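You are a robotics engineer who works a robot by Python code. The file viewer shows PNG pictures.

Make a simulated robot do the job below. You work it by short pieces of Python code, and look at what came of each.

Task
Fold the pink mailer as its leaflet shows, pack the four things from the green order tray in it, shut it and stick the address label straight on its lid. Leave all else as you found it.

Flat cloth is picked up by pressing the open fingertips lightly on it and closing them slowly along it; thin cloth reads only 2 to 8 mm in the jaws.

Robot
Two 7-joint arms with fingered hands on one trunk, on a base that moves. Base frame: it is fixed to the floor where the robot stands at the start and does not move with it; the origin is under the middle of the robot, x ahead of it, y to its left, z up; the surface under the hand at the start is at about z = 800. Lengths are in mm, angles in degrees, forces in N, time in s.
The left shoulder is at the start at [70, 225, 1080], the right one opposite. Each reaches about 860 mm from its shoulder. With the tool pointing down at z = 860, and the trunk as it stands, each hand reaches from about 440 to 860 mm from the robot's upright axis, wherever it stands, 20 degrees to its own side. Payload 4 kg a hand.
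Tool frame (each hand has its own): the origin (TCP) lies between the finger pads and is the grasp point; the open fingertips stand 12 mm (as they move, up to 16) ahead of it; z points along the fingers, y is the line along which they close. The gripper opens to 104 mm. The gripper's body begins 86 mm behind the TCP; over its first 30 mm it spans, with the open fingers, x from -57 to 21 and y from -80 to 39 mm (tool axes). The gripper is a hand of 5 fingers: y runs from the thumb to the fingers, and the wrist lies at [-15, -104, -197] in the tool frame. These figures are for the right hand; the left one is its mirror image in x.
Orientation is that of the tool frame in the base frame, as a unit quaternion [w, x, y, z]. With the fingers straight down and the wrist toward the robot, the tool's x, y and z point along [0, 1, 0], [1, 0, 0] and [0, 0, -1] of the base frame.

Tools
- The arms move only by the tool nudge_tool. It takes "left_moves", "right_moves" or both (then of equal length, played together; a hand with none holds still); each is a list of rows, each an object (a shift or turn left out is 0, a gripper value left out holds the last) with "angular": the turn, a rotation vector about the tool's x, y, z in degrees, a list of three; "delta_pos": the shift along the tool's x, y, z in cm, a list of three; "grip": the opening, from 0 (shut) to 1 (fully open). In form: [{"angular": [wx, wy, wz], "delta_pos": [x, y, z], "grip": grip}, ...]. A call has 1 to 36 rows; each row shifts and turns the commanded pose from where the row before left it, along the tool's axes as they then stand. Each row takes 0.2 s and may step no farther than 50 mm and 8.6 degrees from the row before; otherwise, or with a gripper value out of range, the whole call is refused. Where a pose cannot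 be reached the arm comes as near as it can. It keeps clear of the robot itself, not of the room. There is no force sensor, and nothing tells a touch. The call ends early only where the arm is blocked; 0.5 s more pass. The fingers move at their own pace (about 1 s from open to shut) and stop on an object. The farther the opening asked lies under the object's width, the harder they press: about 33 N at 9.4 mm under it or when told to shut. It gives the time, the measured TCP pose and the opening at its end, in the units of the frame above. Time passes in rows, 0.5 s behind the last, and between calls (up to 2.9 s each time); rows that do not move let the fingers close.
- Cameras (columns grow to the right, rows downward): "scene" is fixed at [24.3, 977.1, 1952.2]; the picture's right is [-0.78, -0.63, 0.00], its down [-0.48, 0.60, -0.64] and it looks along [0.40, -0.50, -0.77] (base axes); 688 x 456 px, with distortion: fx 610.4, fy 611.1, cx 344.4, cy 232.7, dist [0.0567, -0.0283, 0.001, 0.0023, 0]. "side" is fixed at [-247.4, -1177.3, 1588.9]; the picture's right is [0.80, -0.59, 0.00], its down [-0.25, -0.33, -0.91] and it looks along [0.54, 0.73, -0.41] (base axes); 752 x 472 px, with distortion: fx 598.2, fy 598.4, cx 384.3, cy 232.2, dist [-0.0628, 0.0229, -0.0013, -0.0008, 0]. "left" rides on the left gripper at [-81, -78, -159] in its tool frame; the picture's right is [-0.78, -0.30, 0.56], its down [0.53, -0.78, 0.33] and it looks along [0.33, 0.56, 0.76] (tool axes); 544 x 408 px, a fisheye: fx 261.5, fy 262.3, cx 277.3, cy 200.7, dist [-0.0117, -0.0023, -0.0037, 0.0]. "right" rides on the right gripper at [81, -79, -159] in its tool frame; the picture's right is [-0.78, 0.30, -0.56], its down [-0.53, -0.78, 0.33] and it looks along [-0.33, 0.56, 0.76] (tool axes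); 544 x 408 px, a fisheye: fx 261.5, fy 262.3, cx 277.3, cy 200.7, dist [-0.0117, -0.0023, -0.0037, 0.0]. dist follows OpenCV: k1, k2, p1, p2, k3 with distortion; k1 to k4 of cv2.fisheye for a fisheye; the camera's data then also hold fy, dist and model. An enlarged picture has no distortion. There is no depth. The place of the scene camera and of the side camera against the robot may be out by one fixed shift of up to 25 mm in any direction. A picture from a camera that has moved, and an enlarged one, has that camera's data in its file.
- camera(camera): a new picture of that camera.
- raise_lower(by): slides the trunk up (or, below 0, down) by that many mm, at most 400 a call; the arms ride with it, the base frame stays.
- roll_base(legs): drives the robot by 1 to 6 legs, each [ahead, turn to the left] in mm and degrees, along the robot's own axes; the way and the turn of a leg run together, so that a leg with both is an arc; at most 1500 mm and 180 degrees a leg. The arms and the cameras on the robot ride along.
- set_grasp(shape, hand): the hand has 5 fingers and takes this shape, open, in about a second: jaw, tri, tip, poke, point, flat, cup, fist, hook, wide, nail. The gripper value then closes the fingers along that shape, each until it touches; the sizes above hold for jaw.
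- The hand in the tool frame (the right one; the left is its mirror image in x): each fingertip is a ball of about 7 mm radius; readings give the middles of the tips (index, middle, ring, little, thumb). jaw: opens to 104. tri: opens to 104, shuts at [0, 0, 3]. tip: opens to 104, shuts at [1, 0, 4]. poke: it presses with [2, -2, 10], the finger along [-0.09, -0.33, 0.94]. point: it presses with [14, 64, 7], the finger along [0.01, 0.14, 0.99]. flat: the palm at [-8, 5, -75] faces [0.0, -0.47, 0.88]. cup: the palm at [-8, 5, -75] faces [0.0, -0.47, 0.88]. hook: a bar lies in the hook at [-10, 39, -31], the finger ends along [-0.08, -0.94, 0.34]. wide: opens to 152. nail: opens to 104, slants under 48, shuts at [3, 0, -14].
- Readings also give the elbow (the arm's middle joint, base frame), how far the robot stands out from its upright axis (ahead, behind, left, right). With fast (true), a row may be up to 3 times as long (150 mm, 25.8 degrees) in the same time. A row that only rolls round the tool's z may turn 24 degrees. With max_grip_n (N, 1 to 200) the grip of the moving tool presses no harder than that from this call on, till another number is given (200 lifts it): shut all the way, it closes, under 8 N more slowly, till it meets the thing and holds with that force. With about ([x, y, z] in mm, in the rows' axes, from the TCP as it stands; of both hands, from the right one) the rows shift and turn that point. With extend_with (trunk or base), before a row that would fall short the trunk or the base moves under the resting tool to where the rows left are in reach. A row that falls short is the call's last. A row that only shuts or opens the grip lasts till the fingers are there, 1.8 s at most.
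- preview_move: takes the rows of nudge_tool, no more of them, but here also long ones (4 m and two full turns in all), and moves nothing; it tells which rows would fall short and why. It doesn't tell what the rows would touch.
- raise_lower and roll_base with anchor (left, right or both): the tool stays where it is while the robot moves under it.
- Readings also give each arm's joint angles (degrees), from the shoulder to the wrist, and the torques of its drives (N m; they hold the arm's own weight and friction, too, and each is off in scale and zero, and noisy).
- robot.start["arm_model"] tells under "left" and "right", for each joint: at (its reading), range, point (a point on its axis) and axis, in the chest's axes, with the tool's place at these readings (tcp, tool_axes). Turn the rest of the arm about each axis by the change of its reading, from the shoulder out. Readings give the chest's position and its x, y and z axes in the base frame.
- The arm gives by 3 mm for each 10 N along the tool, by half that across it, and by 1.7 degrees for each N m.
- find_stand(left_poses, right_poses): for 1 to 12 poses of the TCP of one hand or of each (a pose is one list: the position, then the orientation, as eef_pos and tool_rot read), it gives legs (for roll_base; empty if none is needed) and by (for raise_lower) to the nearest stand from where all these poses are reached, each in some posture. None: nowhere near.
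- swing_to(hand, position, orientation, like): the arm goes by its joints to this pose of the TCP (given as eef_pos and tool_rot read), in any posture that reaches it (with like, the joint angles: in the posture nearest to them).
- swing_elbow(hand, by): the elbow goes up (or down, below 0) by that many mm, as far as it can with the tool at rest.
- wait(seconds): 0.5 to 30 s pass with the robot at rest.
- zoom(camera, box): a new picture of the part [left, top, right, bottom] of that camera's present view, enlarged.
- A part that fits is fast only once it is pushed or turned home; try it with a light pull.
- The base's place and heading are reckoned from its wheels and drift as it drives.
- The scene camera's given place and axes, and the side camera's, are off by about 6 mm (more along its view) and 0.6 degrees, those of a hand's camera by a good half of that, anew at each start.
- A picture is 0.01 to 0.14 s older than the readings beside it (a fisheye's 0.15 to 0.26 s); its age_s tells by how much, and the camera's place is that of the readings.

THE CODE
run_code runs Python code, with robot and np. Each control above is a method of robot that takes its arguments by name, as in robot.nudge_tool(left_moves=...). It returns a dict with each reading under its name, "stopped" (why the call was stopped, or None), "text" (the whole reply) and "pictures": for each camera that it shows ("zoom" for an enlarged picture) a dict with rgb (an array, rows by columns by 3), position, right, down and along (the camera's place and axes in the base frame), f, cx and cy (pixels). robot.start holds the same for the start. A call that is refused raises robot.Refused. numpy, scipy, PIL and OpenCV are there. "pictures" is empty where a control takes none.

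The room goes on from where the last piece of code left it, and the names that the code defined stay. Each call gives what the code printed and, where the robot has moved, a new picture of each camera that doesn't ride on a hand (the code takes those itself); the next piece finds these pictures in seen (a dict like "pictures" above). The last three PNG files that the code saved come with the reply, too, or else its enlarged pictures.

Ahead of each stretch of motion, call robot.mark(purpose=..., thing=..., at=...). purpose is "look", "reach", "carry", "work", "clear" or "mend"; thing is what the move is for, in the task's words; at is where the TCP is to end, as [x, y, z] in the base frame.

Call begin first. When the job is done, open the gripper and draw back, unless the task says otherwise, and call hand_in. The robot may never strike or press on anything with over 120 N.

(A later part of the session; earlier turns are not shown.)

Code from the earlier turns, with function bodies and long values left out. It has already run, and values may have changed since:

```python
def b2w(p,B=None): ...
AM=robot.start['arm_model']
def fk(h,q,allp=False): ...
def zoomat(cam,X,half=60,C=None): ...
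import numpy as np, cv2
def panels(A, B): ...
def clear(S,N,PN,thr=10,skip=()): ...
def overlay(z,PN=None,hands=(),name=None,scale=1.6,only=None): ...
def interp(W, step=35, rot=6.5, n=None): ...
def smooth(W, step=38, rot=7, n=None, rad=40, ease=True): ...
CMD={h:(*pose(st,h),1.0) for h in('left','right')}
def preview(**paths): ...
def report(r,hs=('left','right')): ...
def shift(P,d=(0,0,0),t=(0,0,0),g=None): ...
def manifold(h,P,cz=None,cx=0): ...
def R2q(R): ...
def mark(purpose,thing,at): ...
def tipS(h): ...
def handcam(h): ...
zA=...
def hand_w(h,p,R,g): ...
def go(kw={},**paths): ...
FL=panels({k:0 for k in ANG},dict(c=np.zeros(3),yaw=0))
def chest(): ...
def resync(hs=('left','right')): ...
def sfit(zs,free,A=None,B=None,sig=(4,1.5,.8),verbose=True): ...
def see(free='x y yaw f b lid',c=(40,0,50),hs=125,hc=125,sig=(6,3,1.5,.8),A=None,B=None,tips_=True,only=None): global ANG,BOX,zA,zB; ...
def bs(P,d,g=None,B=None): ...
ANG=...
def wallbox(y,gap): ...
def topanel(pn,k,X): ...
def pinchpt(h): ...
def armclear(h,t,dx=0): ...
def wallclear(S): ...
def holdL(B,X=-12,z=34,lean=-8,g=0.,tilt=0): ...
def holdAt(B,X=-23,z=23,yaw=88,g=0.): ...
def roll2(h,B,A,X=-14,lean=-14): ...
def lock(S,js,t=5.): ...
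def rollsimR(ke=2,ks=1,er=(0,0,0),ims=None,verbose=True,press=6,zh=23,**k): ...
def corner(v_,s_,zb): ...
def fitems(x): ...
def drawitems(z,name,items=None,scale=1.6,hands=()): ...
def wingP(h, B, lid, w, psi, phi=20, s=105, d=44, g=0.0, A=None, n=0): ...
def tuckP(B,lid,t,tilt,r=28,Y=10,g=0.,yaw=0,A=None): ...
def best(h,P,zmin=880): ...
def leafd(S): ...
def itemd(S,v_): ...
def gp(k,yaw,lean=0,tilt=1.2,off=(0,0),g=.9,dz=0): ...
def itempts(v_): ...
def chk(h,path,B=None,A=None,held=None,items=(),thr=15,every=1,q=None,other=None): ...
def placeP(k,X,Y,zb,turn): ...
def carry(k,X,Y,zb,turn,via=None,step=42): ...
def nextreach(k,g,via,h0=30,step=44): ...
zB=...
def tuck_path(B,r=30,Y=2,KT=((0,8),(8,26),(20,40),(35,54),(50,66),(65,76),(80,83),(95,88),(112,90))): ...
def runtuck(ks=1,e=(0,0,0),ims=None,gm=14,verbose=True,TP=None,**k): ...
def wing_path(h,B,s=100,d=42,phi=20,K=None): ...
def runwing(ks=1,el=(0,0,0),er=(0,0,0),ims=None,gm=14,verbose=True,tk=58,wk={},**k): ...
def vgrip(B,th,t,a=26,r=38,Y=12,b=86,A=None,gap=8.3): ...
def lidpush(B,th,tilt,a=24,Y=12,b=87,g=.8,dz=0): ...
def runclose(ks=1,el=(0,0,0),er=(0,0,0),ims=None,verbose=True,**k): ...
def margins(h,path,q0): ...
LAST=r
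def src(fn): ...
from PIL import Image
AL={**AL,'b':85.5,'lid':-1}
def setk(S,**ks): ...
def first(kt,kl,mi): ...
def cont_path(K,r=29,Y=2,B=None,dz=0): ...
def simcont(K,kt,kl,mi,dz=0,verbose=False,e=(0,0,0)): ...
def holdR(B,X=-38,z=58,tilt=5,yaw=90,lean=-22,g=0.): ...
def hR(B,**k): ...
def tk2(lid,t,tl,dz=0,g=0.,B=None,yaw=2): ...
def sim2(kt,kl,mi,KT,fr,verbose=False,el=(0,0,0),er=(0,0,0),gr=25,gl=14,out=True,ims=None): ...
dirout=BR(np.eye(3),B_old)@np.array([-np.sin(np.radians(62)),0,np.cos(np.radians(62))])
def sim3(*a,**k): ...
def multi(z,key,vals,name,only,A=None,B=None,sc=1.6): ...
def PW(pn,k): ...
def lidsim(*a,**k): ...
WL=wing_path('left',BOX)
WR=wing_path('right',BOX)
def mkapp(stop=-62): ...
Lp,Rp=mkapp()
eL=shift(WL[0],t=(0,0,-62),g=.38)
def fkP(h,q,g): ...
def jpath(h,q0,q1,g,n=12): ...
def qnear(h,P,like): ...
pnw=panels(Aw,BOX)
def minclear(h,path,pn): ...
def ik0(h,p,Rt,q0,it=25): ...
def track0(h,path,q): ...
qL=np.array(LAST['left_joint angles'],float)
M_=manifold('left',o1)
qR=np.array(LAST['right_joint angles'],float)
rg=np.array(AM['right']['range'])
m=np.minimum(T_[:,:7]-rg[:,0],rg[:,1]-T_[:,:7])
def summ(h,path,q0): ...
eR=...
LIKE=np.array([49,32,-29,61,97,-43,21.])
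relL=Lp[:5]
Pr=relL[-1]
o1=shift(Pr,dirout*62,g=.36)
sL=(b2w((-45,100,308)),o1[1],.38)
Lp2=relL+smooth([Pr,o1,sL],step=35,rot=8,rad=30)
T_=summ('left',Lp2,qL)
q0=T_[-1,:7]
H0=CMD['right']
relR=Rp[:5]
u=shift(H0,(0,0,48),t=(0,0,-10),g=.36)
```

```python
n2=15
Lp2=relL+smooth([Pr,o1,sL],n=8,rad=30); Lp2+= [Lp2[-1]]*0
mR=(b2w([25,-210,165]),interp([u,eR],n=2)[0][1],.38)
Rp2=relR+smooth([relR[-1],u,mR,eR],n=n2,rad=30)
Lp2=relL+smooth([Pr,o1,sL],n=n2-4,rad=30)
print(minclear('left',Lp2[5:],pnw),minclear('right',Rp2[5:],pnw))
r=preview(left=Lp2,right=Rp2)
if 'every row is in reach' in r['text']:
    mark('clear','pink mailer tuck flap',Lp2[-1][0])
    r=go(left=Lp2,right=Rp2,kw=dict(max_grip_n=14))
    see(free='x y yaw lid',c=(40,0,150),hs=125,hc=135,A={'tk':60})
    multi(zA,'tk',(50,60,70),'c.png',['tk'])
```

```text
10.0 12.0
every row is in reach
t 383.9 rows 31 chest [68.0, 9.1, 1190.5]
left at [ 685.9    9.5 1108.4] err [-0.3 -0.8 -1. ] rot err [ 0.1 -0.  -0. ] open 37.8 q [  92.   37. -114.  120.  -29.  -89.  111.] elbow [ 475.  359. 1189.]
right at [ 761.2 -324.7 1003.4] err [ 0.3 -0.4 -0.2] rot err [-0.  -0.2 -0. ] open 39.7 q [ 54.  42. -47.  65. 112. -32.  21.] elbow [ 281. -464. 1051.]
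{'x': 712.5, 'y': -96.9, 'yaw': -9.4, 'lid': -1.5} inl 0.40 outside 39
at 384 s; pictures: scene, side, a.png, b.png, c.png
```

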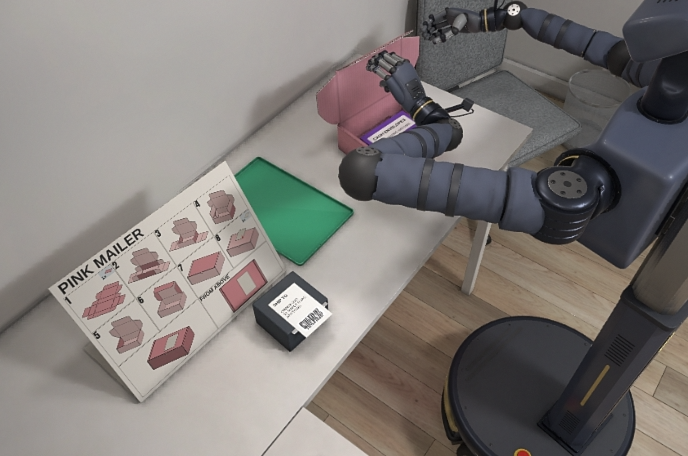

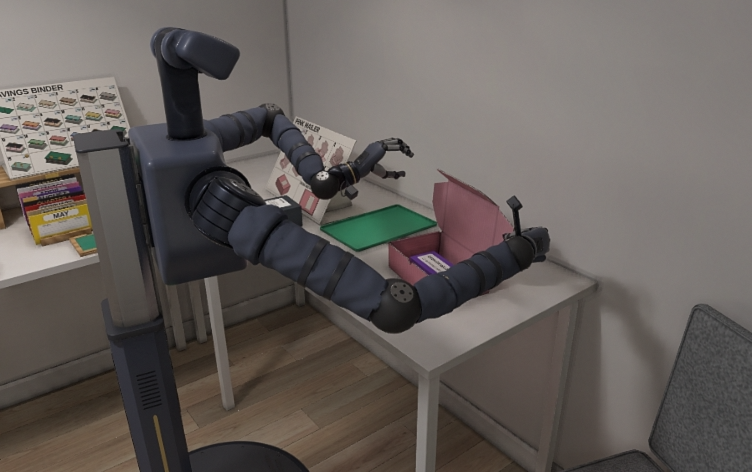

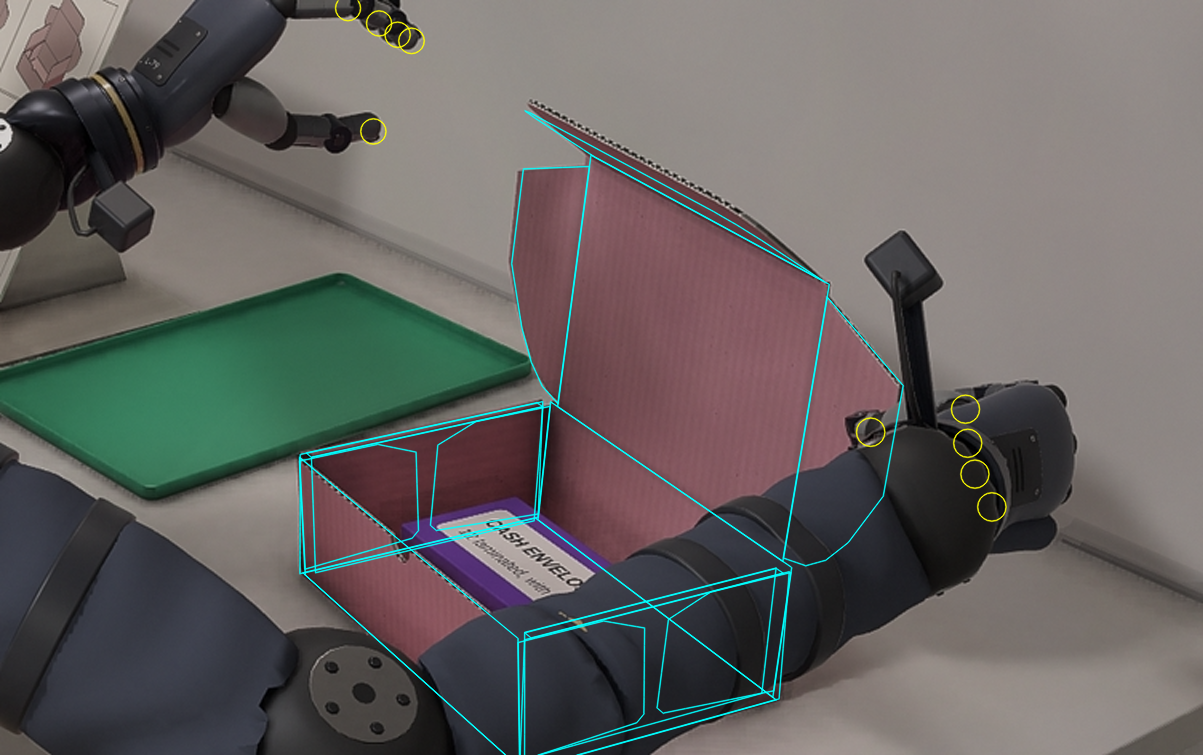

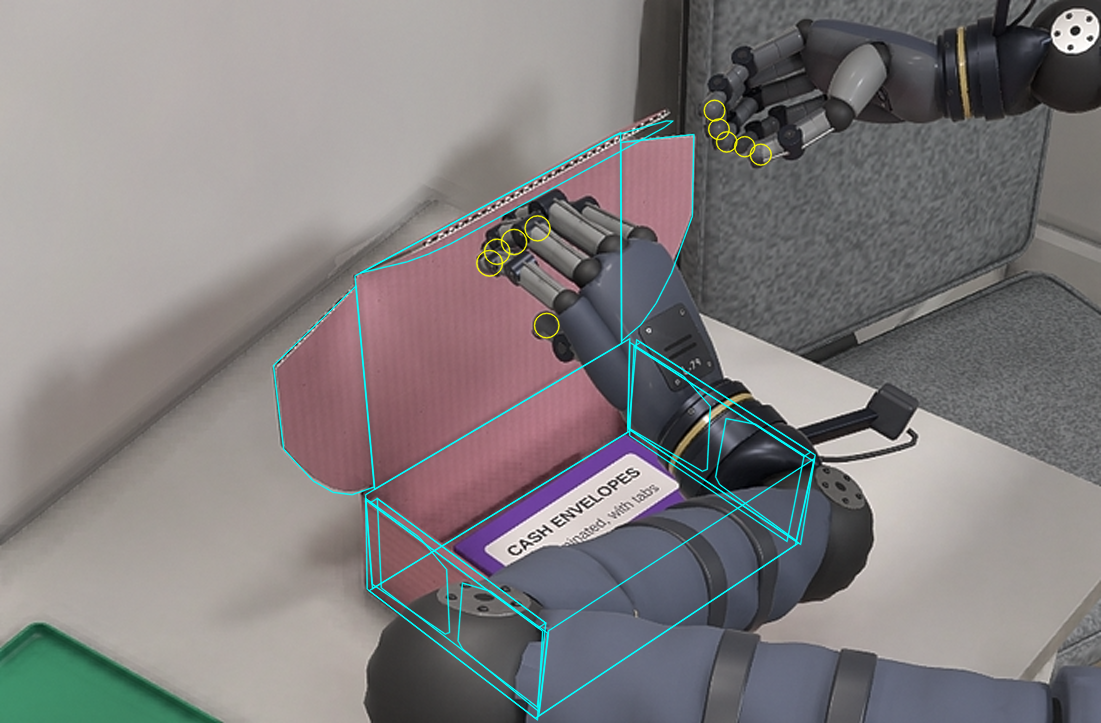

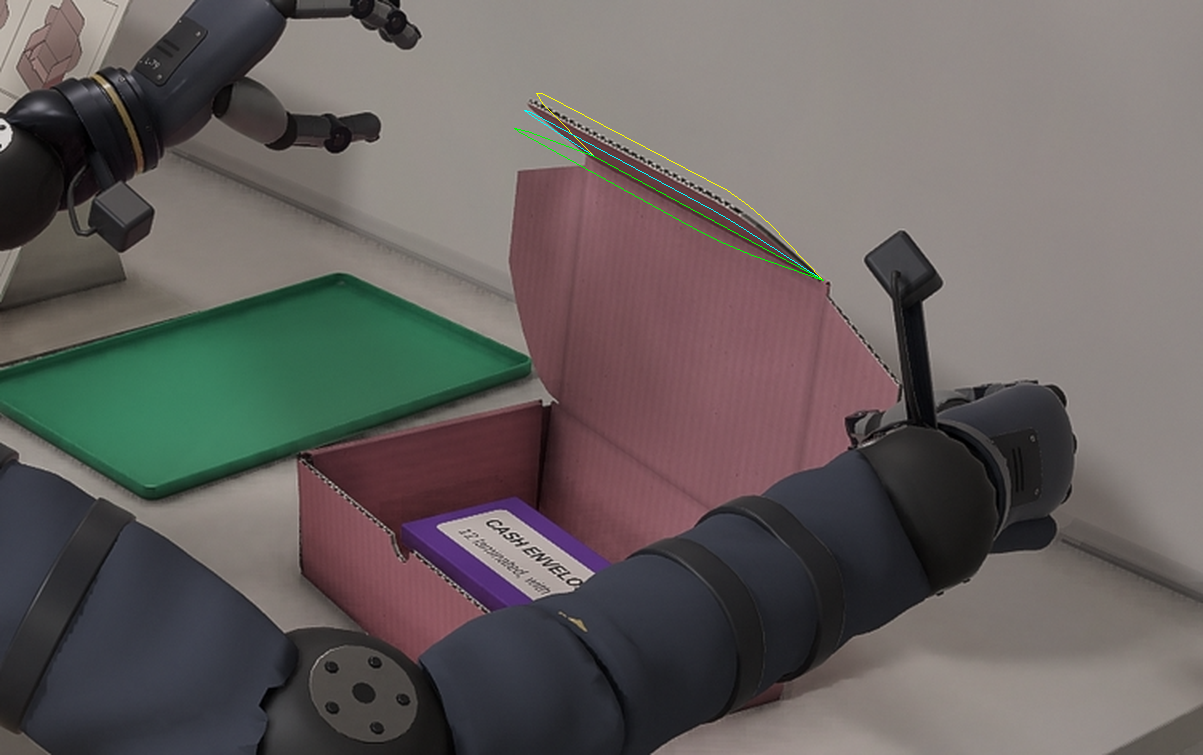

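```python
ANG['tk']=54.5
ANG,BOX=sfit([zA,zB],['x','y','yaw','lid','b','tk'],sig=(3,1.5,.8))
Aw={**AL,'tk':55,'b':85.7,'lid':-2}; pnw=panels(Aw,BOX)
WL=wing_path('left',BOX); WR=wing_path('right',BOX); eL=shift(WL[0],t=(0,0,-62),g=.38)
qL=np.array(LAST['left_joint angles'],float)
P1_=(b2w((35,238,250)),eL[1],.38); q1=qnear('left',P1_,LIKE); print(q1.round())
c_,Rc_=chest()
for t in np.linspace(0,1,11):
    q=qL+(q1-qL)*t; P=fkP('left',q,.38); pts=fk('left',q,True)[2]@Rc_.T+c_; S1,N1=hand_w('left',*P)
    print(P[0].round(),clear(S1,N1,pnw,60),'leaf',leafd(S1),armclear('left',(q,0,0,pts[3],pts[5])),'minz',int((S1[:,2]-S1[:,3]).min()))
```

```text
{'x': 712.4, 'y': -97.1, 'yaw': -9.4, 'lid': 0.5, 'b': 84.5, 'tk': 54.1} inl 0.54 outside 0
[ 44.  44. -27.  80.  94. -43.  37.]
[ 687.   11. 1110.] [] leaf 371 {'leaf': 288, 'wall': 503, 'tray': 263, 'disp': 271, 'tab': 235} minz 1040
[ 715.   24. 1077.] ['tk:ixT 48'] leaf 347 {'leaf': 281, 'wall': 505, 'tray': 262, 'disp': 252, 'tab': 247} minz 1043
[ 733.   36. 1043.] ['tk:ix 40'] leaf 328 {'leaf': 275, 'wall': 480, 'tray': 260, 'disp': 233, 'tab': 260} minz 1013
[ 742.   44. 1011.] ['tk:ix 46'] leaf 313 {'leaf': 271, 'wall': 455, 'tray': 258, 'disp': 214, 'tab': 271} minz 985
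[743.  48. 986.] ['wl:md 58', 'tk:ix 55'] leaf 302 {'leaf': 267, 'wall': 428, 'tray': 254, 'disp': 196, 'tab': 256} minz 965
[741.  48. 971.] ['wl:md 52'] leaf 289 {'leaf': 259, 'wall': 402, 'tray': 249, 'disp': 180, 'tab': 239} minz 954
[740.  48. 968.] ['wl:md 46'] leaf 273 {'leaf': 246, 'wall': 377, 'tray': 241, 'disp': 165, 'tab': 222} minz 953
[742.  52. 976.] ['wl:md 41'] leaf 247 {'leaf': 227, 'wall': 355, 'tray': 232, 'disp': 152, 'tab': 207} minz 954
[751.  64. 996.] ['wl:md 40'] leaf 202 {'leaf': 196, 'wall': 337, 'tray': 222, 'disp': 142, 'tab': 193} minz 968
[ 767.   89. 1022.] ['wl:md 45'] leaf 156 {'leaf': 153, 'wall': 324, 'tray': 212, 'disp': 134, 'tab': 180} minz 986
[ 786.  132. 1051.] [] leaf 114 {'leaf': 111, 'wall': 318, 'tray': 201, 'disp': 130, 'tab': 168} minz 1009
at 384 s; pictures: none, as the robot has not moved
```

```python
mark('reach','pink mailer left lid wing',WL[0][0])
r=robot.swing_to(hand='left',position=[float(x) for x in P1_[0]],orientation=[float(x) for x in R2q(P1_[1])],like=[float(x) for x in q1])
print(r['stopped']); LAST=r; resync(('left',)); report(r)
for h,W in(('left',WL),('right',WR)):
    T_=summ(h,[CMD[h],shift(W[0],t=(0,0,-62))]+W,np.array(LAST[h+'_joint angles'],float))
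see(free='x y yaw lid',c=(60,0,150),hs=135,hc=150)
```

```text
None
left sync [ 0.1 -0.9  1.3]
left at [ 785.7  132.8 1050.5] err [-0.1  0.9 -1.3] rot err [0. 0. 0.] open 37.8 q [ 45.  46. -31.  80.  97. -40.  36.] elbow [ 386.  416. 1037.]
right at [ 761.3 -324.5 1003.2] err [ 0.4 -0.2 -0.4] rot err [-0.1 -0.1  0. ] open 39.7 q [ 54.  42. -47.  65. 112. -32.  21.] elbow [ 284. -463. 1053.]
left margins [ 80.  18. 105.  42.  66.  55.  50.] q6 -60.0 -24.0 err 0.0 elz 876.0 |ely| 152.0 end [ 14.  -2. -23. 102. -45. -58. 122.   0. 266. 184. 876.]
right margins [86. 29. 77. 42. 51. 46. 38.] q6 -69.0 -10.0 err 0.0 elz 889.0 |ely| 285.0 end [  20.   10.  -35.  102.  -40.  -67.  134.    0.  221. -287.  889.]
{'x': 713.2, 'y': -97.7, 'yaw': -9.3, 'lid': 0.9} inl 0.55 outside 2
at 388 s; pictures: scene, side, a.png, b.png
```

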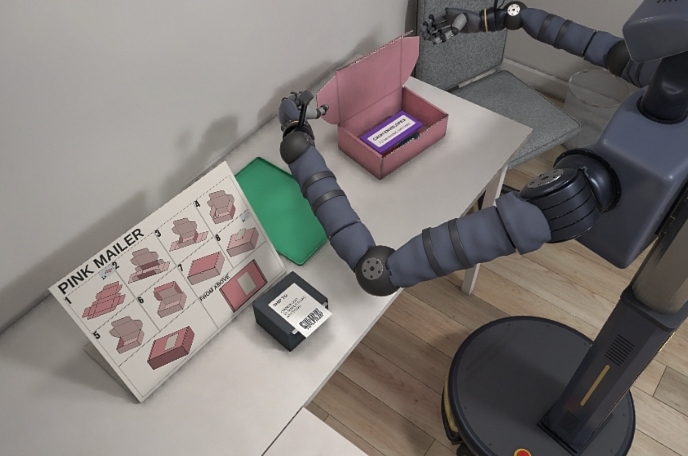

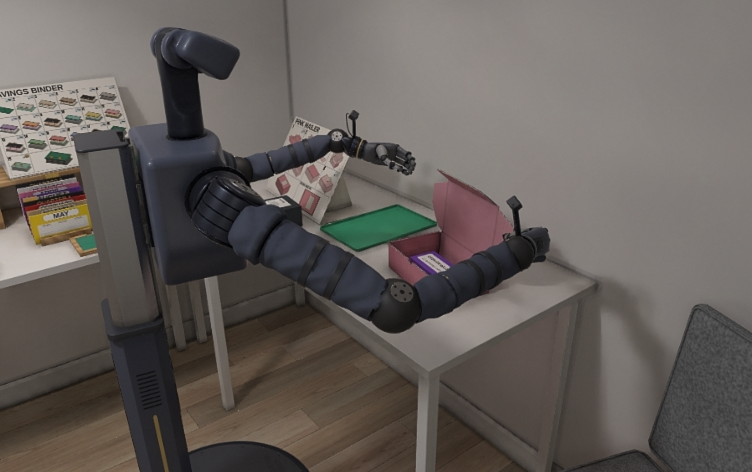

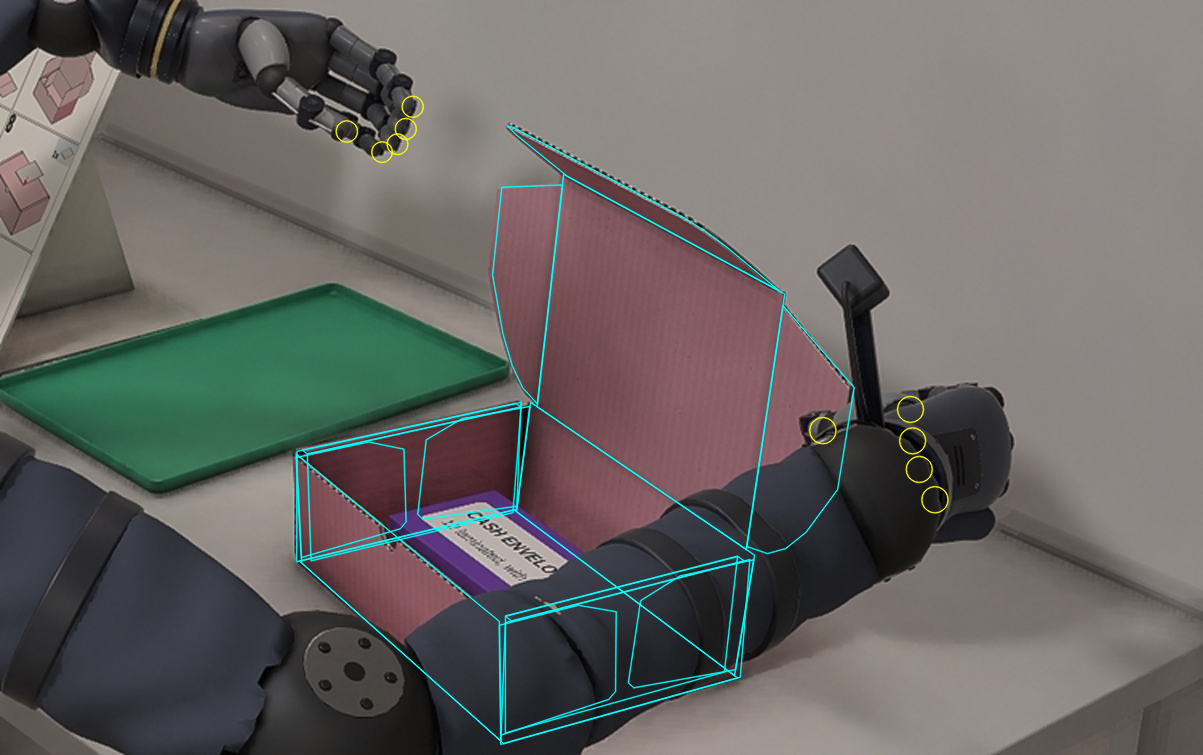

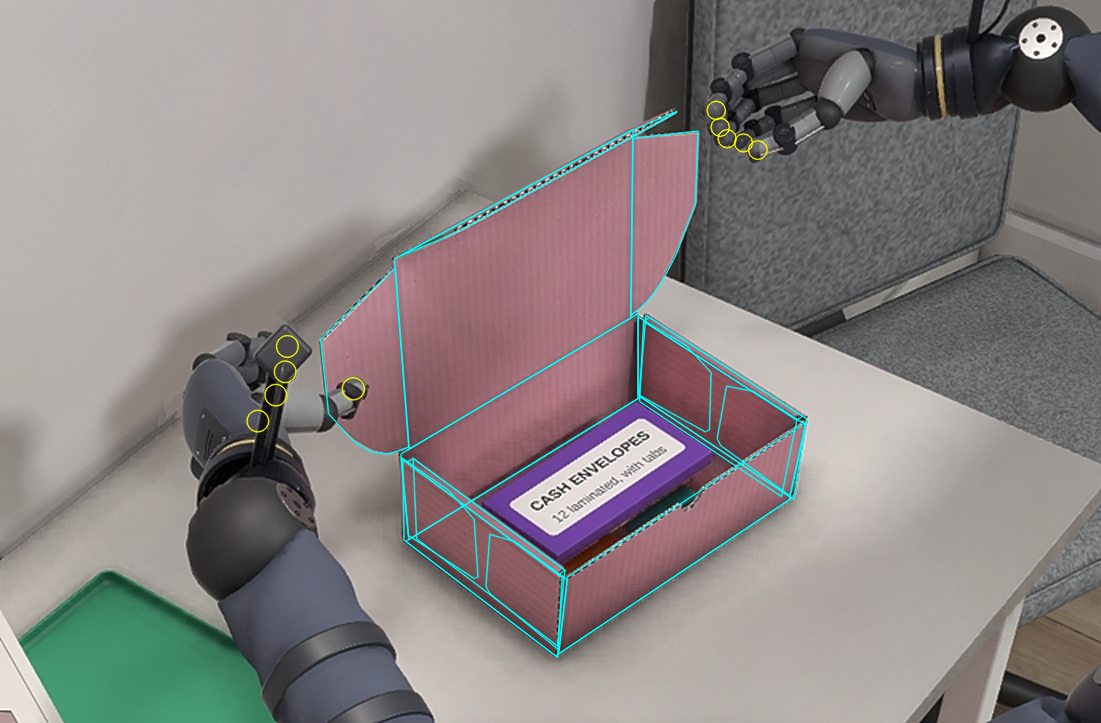

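```python
AL={**AL,'b':85,'lid':0}
def runwing(ks=1,el=(0,0,0),er=(0,0,0),ims=None,gm=14,verbose=True,tk=54.5,wk={},**k):
    WL=wing_path('left',BOX,**wk); WR=wing_path('right',BOX,**wk)
    S=lidsim(dict(left=shift(WL[0],g=.35),right=shift(WR[0],g=.35)),ks=ks,err=dict(left=el,right=er),mx={'tk':102},ang={'tk':tk,'lid':0},**k); S.gmax['left']=gm; S.gmax['right']=gm
    no=tuple('%s.%s>w%s'%(H,f_,H.lower()) for H in 'LR' for f_ in('thT','ixT','mdT','rgT','ltT'))
    def st(nm,show=False,**p):
        S.run(**p)
        if verbose or show: print(nm,S.line('b lid tk wl wr',no=no))
        if ims is not None: ims.append(S.draw(-35,25,c=b2w([-10,0,150]),sc=.8))
    st('close',left=[WL[0]]*3,right=[WR[0]]*3)
    for i in range(1,len(WL)): st(str(i),show=i in(6,len(WL)-1),left=interp([S.cmd['left'],WL[i]],n=2),right=interp([S.cmd['right'],WR[i]],n=2))
    return S,st
KS=dict(tk=1.7,wl=1.7,wr=1.7,lid=1.7)
S_,_=runwing(mi=.05,verbose=True)
for e in(dict(),dict(el=(3,2,2),er=(-2,2,-2))): print(e); S_=runclose(1,verbose=False,mi=.05,**e)
```

```text
close b 85 lid -3 tk 54 wl 5 wr 5 | B [713 -98   0] y-9.3 t[0 0] | 
1 b 85 lid -3 tk 54 wl 15 wr 15 | B [713 -98   0] y-9.3 t[0 0] | 
2 b 85 lid -3 tk 54 wl 25 wr 25 | B [713 -98   0] y-9.3 t[0 0] | 
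3 b 85 lid -1 tk 54 wl 40 wr 40 | B [713 -98   0] y-9.3 t[0 0] | 
4 b 85 lid -1 tk 54 wl 57 wr 57 | B [713 -98   0] y-9.3 t[0 0] | 
5 b 85 lid -1 tk 54 wl 74 wr 74 | B [713 -98   0] y-9.3 t[0 0] | 
6 b 85 lid -1 tk 54 wl 94 wr 94 | B [713 -98   1] y-9.3 t[1 0] | 
7 b 85 lid 6 tk 54 wl 94 wr 94 | B [713 -98   0] y-9.3 t[0 0] | 
8 b 87 lid 16 tk 54 wl 93 wr 93 | B [713 -98   0] y-9.3 t[0 0] | 
9 b 87 lid 28 tk 54 wl 90 wr 90 | B [713 -98   0] y-9.3 t[0 0] | 
10 b 88 lid 36 tk 54 wl 89 wr 89 | B [713 -98   0] y-9.3 t[0 0] | 
{}
6 b 85 lid -1 tk 54 wl 94 wr 94 | B [713 -98   1] y-9.3 t[1 0] | 
10 b 88 lid 36 tk 54 wl 89 wr 89 | B [713 -98   0] y-9.3 t[0 0] | 
Lon b 89 lid 35 tk 62 wl 85 wr 86 | B [715 -95   0] y-8.7 t[0 0] | L.thT>wl 13.6 L.ixT>wl 8.2 L.mdT>wl 5.5 L.rgT>wl 3.8 L.th>wl 1.6 R.th>wr 0.2 L.thT>tk 2.5 L.ixT>lid 4.8
Rout b 90 lid 34 tk 64 wl 85 wr 85 | B [715 -93   0] y-8.1 t[0 0] | L.thT>tk 2.8 L.ixT>lid 4.1 L.mdT>lid 1.2
V2 b 90 lid 41 tk 110 wl 88 wr 88 | B [715 -93   0] y-8.1 t[0 0] | L.thT>tk 8.2 L.ixT>lid 0.8
V5 b 91 lid 67 tk 104 wl 95 wr 95 | B [715 -93   0] y-8.1 t[0 0] | L.thT>tk 7.9 L.ixT>lid 6.4 L.mdT>lid 4.5
V6 b 91 lid 72 tk 101 wl 97 wr 96 | B [715 -92   0] y-8.1 t[0 0] | L.thT>tk 7.6 L.ixT>lid 6.6 L.mdT>lid 4.9
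P91 b 91 lid 89 tk 90 wl 100 wr 100 | B [715 -92   0] y-8.0 t[0 0] | L.thT>tk 7.3 L.ixT>lid 5.9 L.mdT>lid 4.9
off b 90 lid 89 tk 90 wl 99 wr 99 | B [715 -92   0] y-8.0 t[0 0] | L.ixT>lid 2.0 L.mdT>lid 4.0
{'el': (3, 2, 2), 'er': (-2, 2, -2)}
6 b 85 lid -1 tk 54 wl 91 wr 95 | B [713 -96   1] y-11.1 t[1 0] | 
10 b 87 lid 36 tk 54 wl 89 wr 87 | B [713 -95   0] y-11.2 t[0 0] | R.th>wr 4.2
Lon b 89 lid 34 tk 64 wl 85 wr 86 | B [714 -92   0] y-10.7 t[0 0] | L.thT>wl 13.7 L.ixT>wl 8.1 L.mdT>wl 5.7 L.rgT>wl 3.8 R.th>wr 4.3 L.thT>tk 2.7
Rout b 89 lid 34 tk 65 wl 85 wr 85 | B [714 -92   0] y-9.8 t[0 0] | L.thT>tk 3.0 L.ixT>lid 3.0
V2 b 90 lid 41 tk 111 wl 87 wr 87 | B [714 -92   0] y-9.8 t[0 0] | L.thT>tk 8.0 L.ixT>lid 0.9
V5 b 90 lid 67 tk 105 wl 95 wr 95 | B [715 -92   0] y-9.8 t[0 0] | L.thT>tk 7.8 L.ixT>lid 6.6 L.mdT>lid 4.6
V6 b 90 lid 72 tk 102 wl 96 wr 96 | B [716 -92   0] y-9.8 t[0 0] | L.thT>tk 7.6 L.ixT>lid 6.6 L.mdT>lid 4.8
P91 b 91 lid 88 tk 91 wl 100 wr 100 | B [715 -91   1] y-9.7 t[-1  0] | L.thT>tk 7.3 L.ixT>lid 5.9 L.mdT>lid 4.9
off b 90 lid 88 tk 91 wl 99 wr 99 | B [715 -91   0] y-9.7 t[0 0] | L.mdT>lid 4.7
at 388 s; pictures: none, as the robot has not moved
```

```python
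LOFF=np.array([2.5,-1.5,0])
WL=[shift(P,LOFF) for P in wing_path('left',BOX)]; WR=wing_path('right',BOX)
mark('reach','pink mailer lid wings',WR[0][0])
r=robot.swing_elbow(hand='right',by=-25); LAST=r; print(r['stopped']); report(r,('right',))
T_=summ('right',[CMD['right']]+WR,np.array(LAST['right_joint angles'],float))
Lp=smooth([CMD['left'],shift(WL[0],t=(0,0,-58),g=.38),shift(WL[0],g=.33)],n=7,rad=30)
Rp=interp([CMD['right'],shift(WR[0],g=.33)],n=7)
print(minclear('left',Lp,panels(ANG,BOX)),minclear('right',Rp,panels(ANG,BOX)))
r=preview(left=Lp+WL,right=Rp+WR)
if 'every row is in reach' in r['text']:
    r=go(left=Lp,right=Rp,kw=dict(max_grip_n=14))
    see(free='x y yaw lid',c=(60,0,150),hs=135,hc=150)
    ims=[]
    for h in('left','right'): overlay(handcam(h),panels(ANG,BOX),[tipS(h)],'c.png',1.4); ims.append(np.array(Image.open('c.png')))
    Image.fromarray(np.hstack(ims)).save('c.png')
```

```text
None
right at [ 760.6 -325.4 1002.7] err [-0.3 -1.1 -0.9] rot err [-0.3 -0.   0. ] open 39.7 q [ 50.  37. -36.  65. 101. -38.  24.] elbow [ 286. -448. 1029.]
right margins [ 82.  22. 100.  42.  63.  52.  46.] q6 -63.0 -21.0 err 0.0 elz 877.0 |ely| 245.0 end [  16.    2.  -26.  102.  -43.  -61.  126.    0.  207. -242.  877.]
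10.0 12.0
every row is in reach
t 390.7 rows 7 chest [68.0, 9.2, 1190.1]
left at [840.3  42.7 983. ] err [0.8 0.1 0.8] rot err [ 0.  -0.5  0.1] open 33.6 q [ 50.  28. -34.  60.  94. -36.  24.] elbow [ 430.  322. 1010.]
right at [ 785.1 -273.2  983.2] err [ 0.  -1.5  1. ] rot err [-0.1  0.1 -0. ] open 35.4 q [ 51.  31. -38.  62.  97. -34.  25.] elbow [ 305. -416. 1018.]
{'x': 713.3, 'y': -97.6, 'yaw': -9.2, 'lid': 0.8} inl 0.55 outside 4
at 391 s; pictures: scene, side, a.png, b.png, c.png
```

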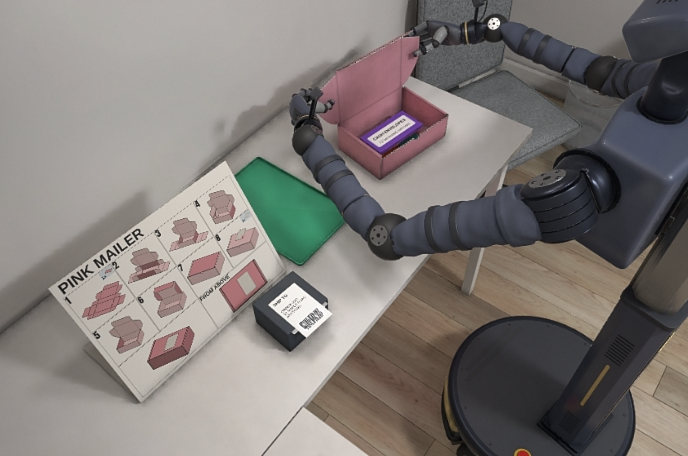

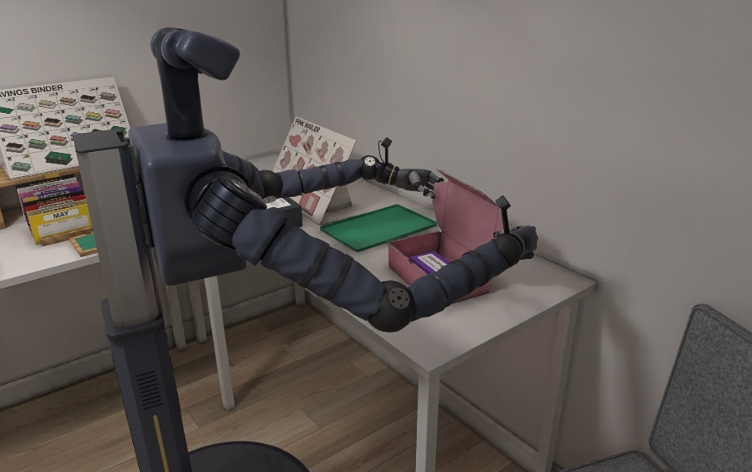

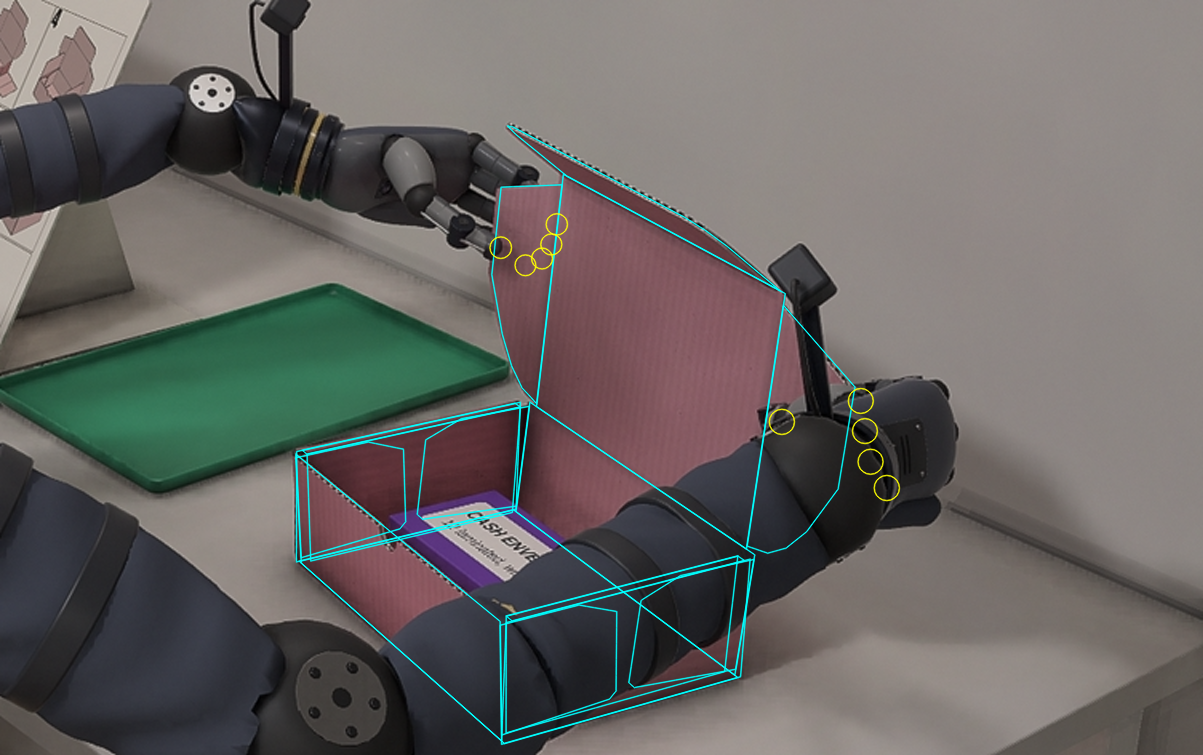

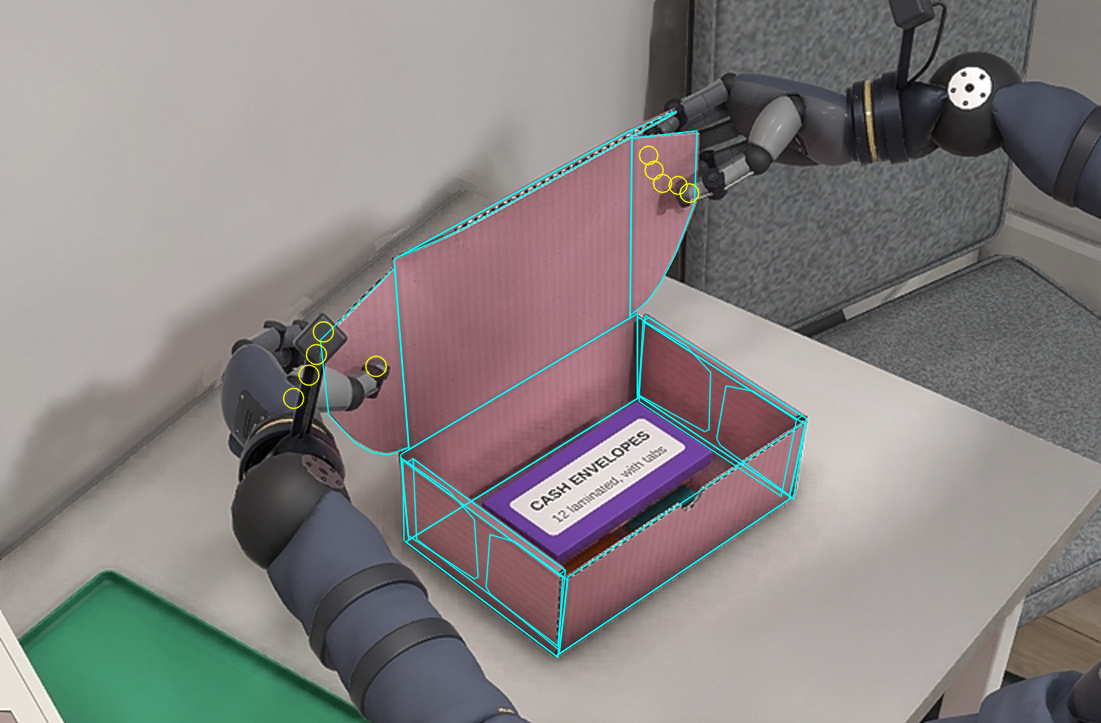

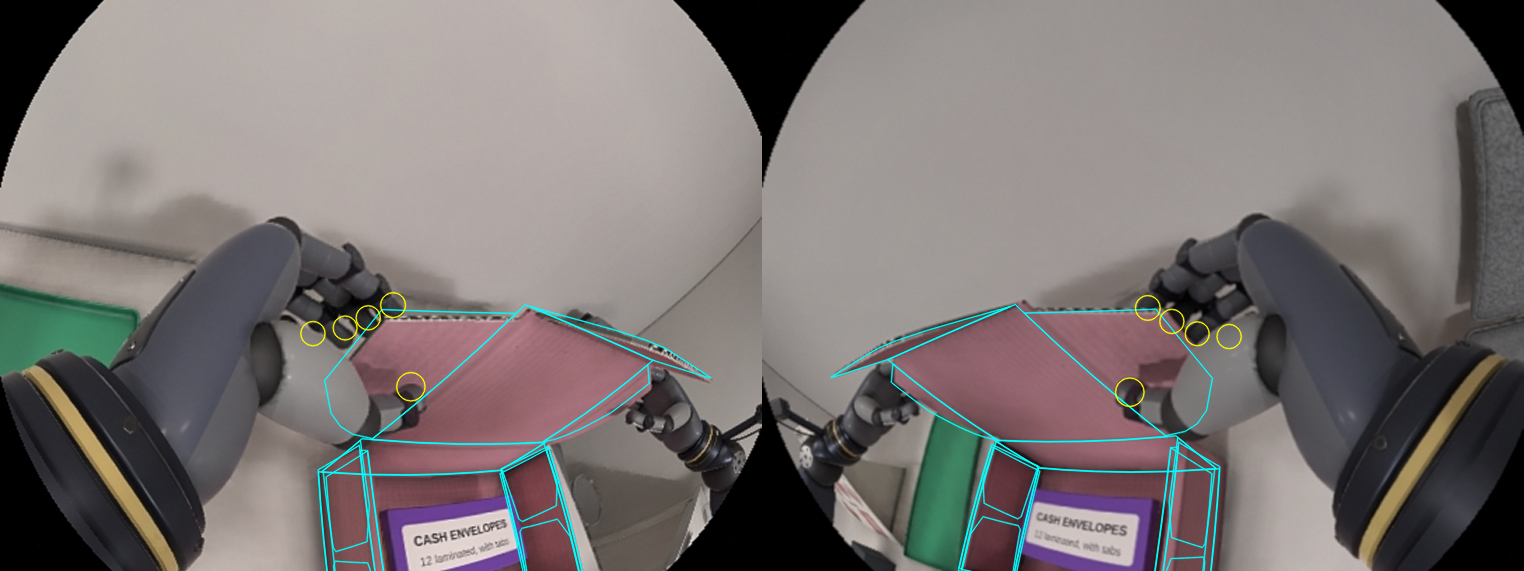

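```python
def seqof(W,i0,i1,ns):
    out=[]
    for i,n in zip(range(i0,i1),ns): out+=interp([W[i],W[i+1]],n=n)
    return out
ns=(3,2,2,2,2,2)
Lp=[WL[0]]+seqof(WL,0,6,ns); Rp=[WR[0]]+seqof(WR,0,6,ns)
mark('work','pink mailer lid wings',WR[6][0])
r=go(left=Lp,right=Rp,kw=dict(max_grip_n=14))
see(free='x y yaw lid',c=(40,0,150),hs=135,hc=150,A=dict(wl=95,wr=95))
def both(name='c.png',sc=1.4):
    ims=[]
    for h in('left','right'): overlay(handcam(h),panels(ANG,BOX),[tipS(h)],name,sc); ims.append(np.array(Image.open(name)))
    Image.fromarray(np.hstack(ims)).save(name)
both()
```

```text
t 395.3 rows 14 chest [67.8, 9.0, 1190.3]
left at [788.3   2.6 986.6] err [0.6 5.3 0.1] rot err [ 0.4 -0.6  1.2] open 1.9 q [ 33.   6. -33.  91. -35. -67. 131.] elbow [366. 211. 922.]
right at [ 749.6 -220.3  987. ] err [-0.9 -8.1  0.5] rot err [-0.4  0.1 -1.6] open 0.2 q [ 32.   7. -33.  93. -34. -68. 130.] elbow [ 284. -282.  921.]
{'x': 713.1, 'y': -91.7, 'yaw': -10.9, 'lid': -1.3} inl 0.41 outside 16
at 395 s; pictures: scene, side, a.png, b.png, c.png
```

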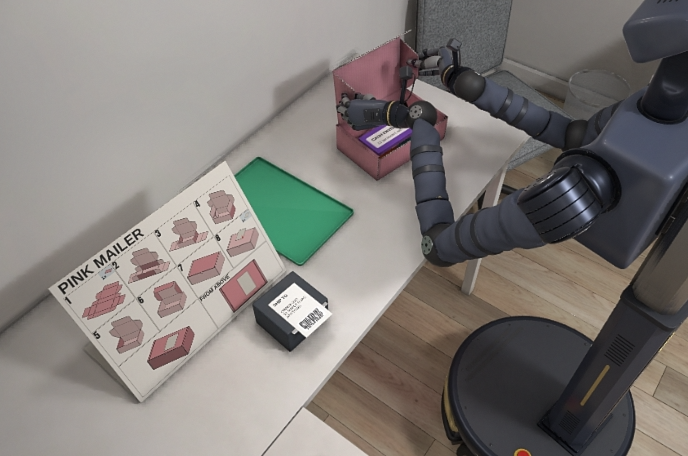

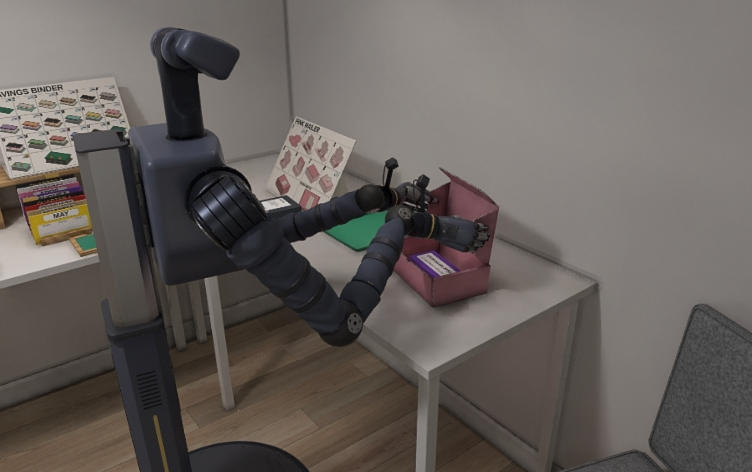

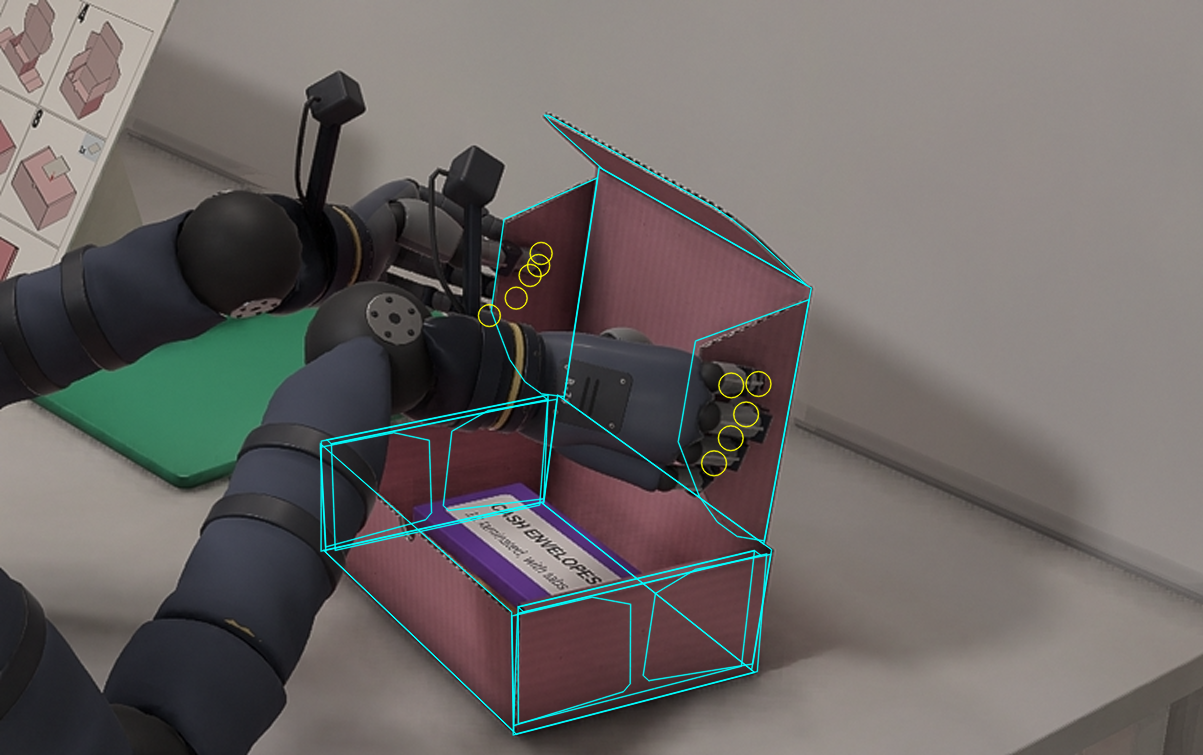

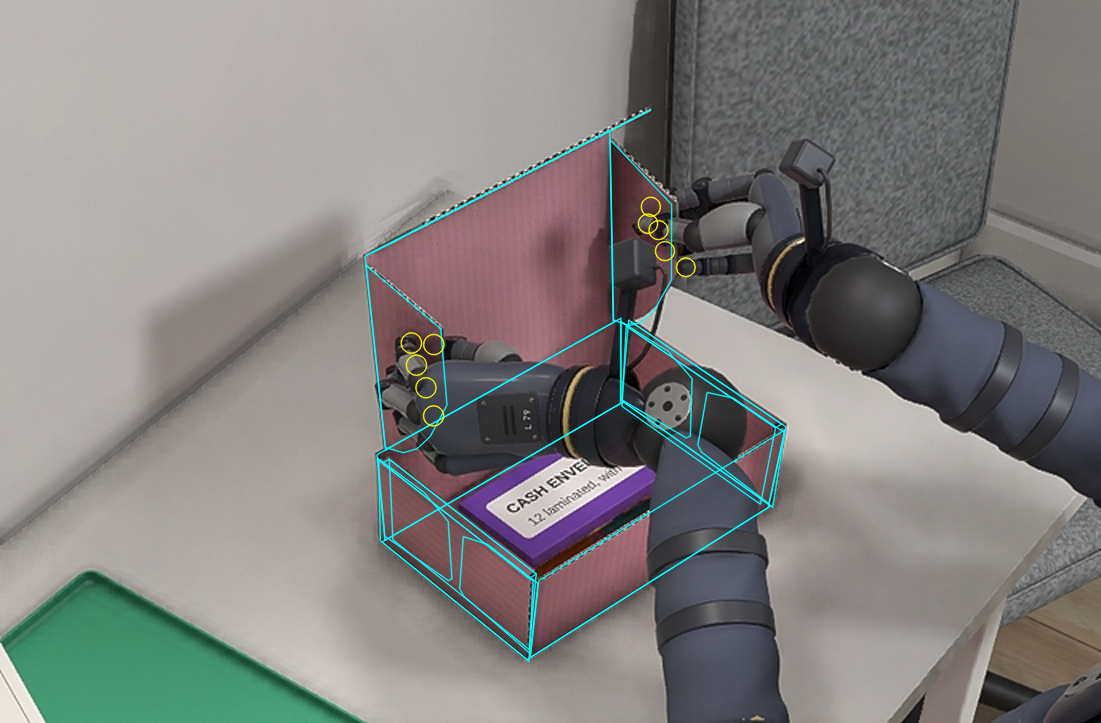

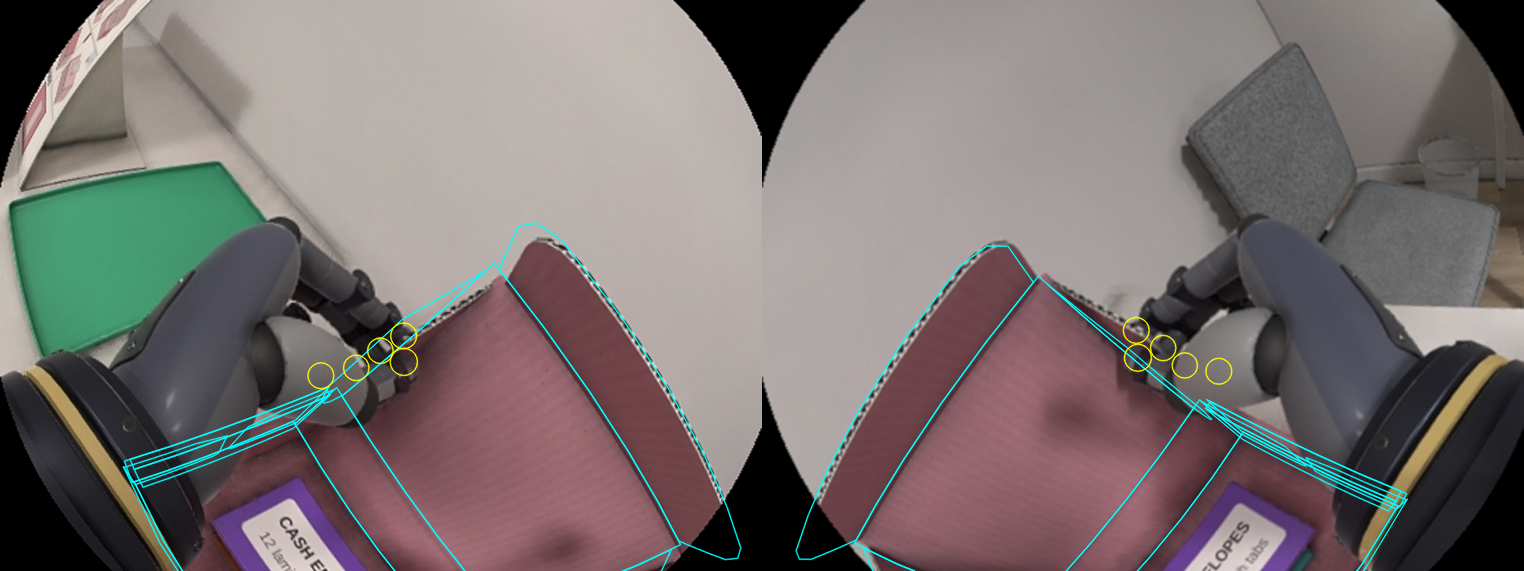

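```python
z1=zoomat('side',b2w([70,-115,170]),55); z2=zoomat('scene',b2w([70,115,170]),60); z3=zoomat('scene',b2w([70,-115,170]),60)
multi(z1,'wr',(85,92,99),'a.png',['wr']); multi(z2,'wl',(85,92,99),'b.png',['wl']); multi(z3,'wr',(85,92,99),'c.png',['wr'])
print([topanel(panels(ANG,BOX),'w'+h[0],pinchpt(h)-(LOFF if h=='left' else 0)).round(1) for h in('left','right')]); print(panels(ANG,BOX)['wr'][2],FL['wr'][:2])
```

```text
[array([258.7, 160.3,   5.5]), array([ 259.8, -152.2,   -7. ])]
[[  -2.    0.]
 [-152.    0.]
 [-129.   69.]
 [ -68.   69.]
 [ -33.   49.]
 [ -16.   34.]
 [  -6.   19.]] (array([ 160. , -114.5,    1.5]), array([[-1.,  0.,  0.],
       [ 0., -1.,  0.],
       [ 0.,  0.,  1.]]))
at 395 s; pictures: a.png, b.png, c.png
```

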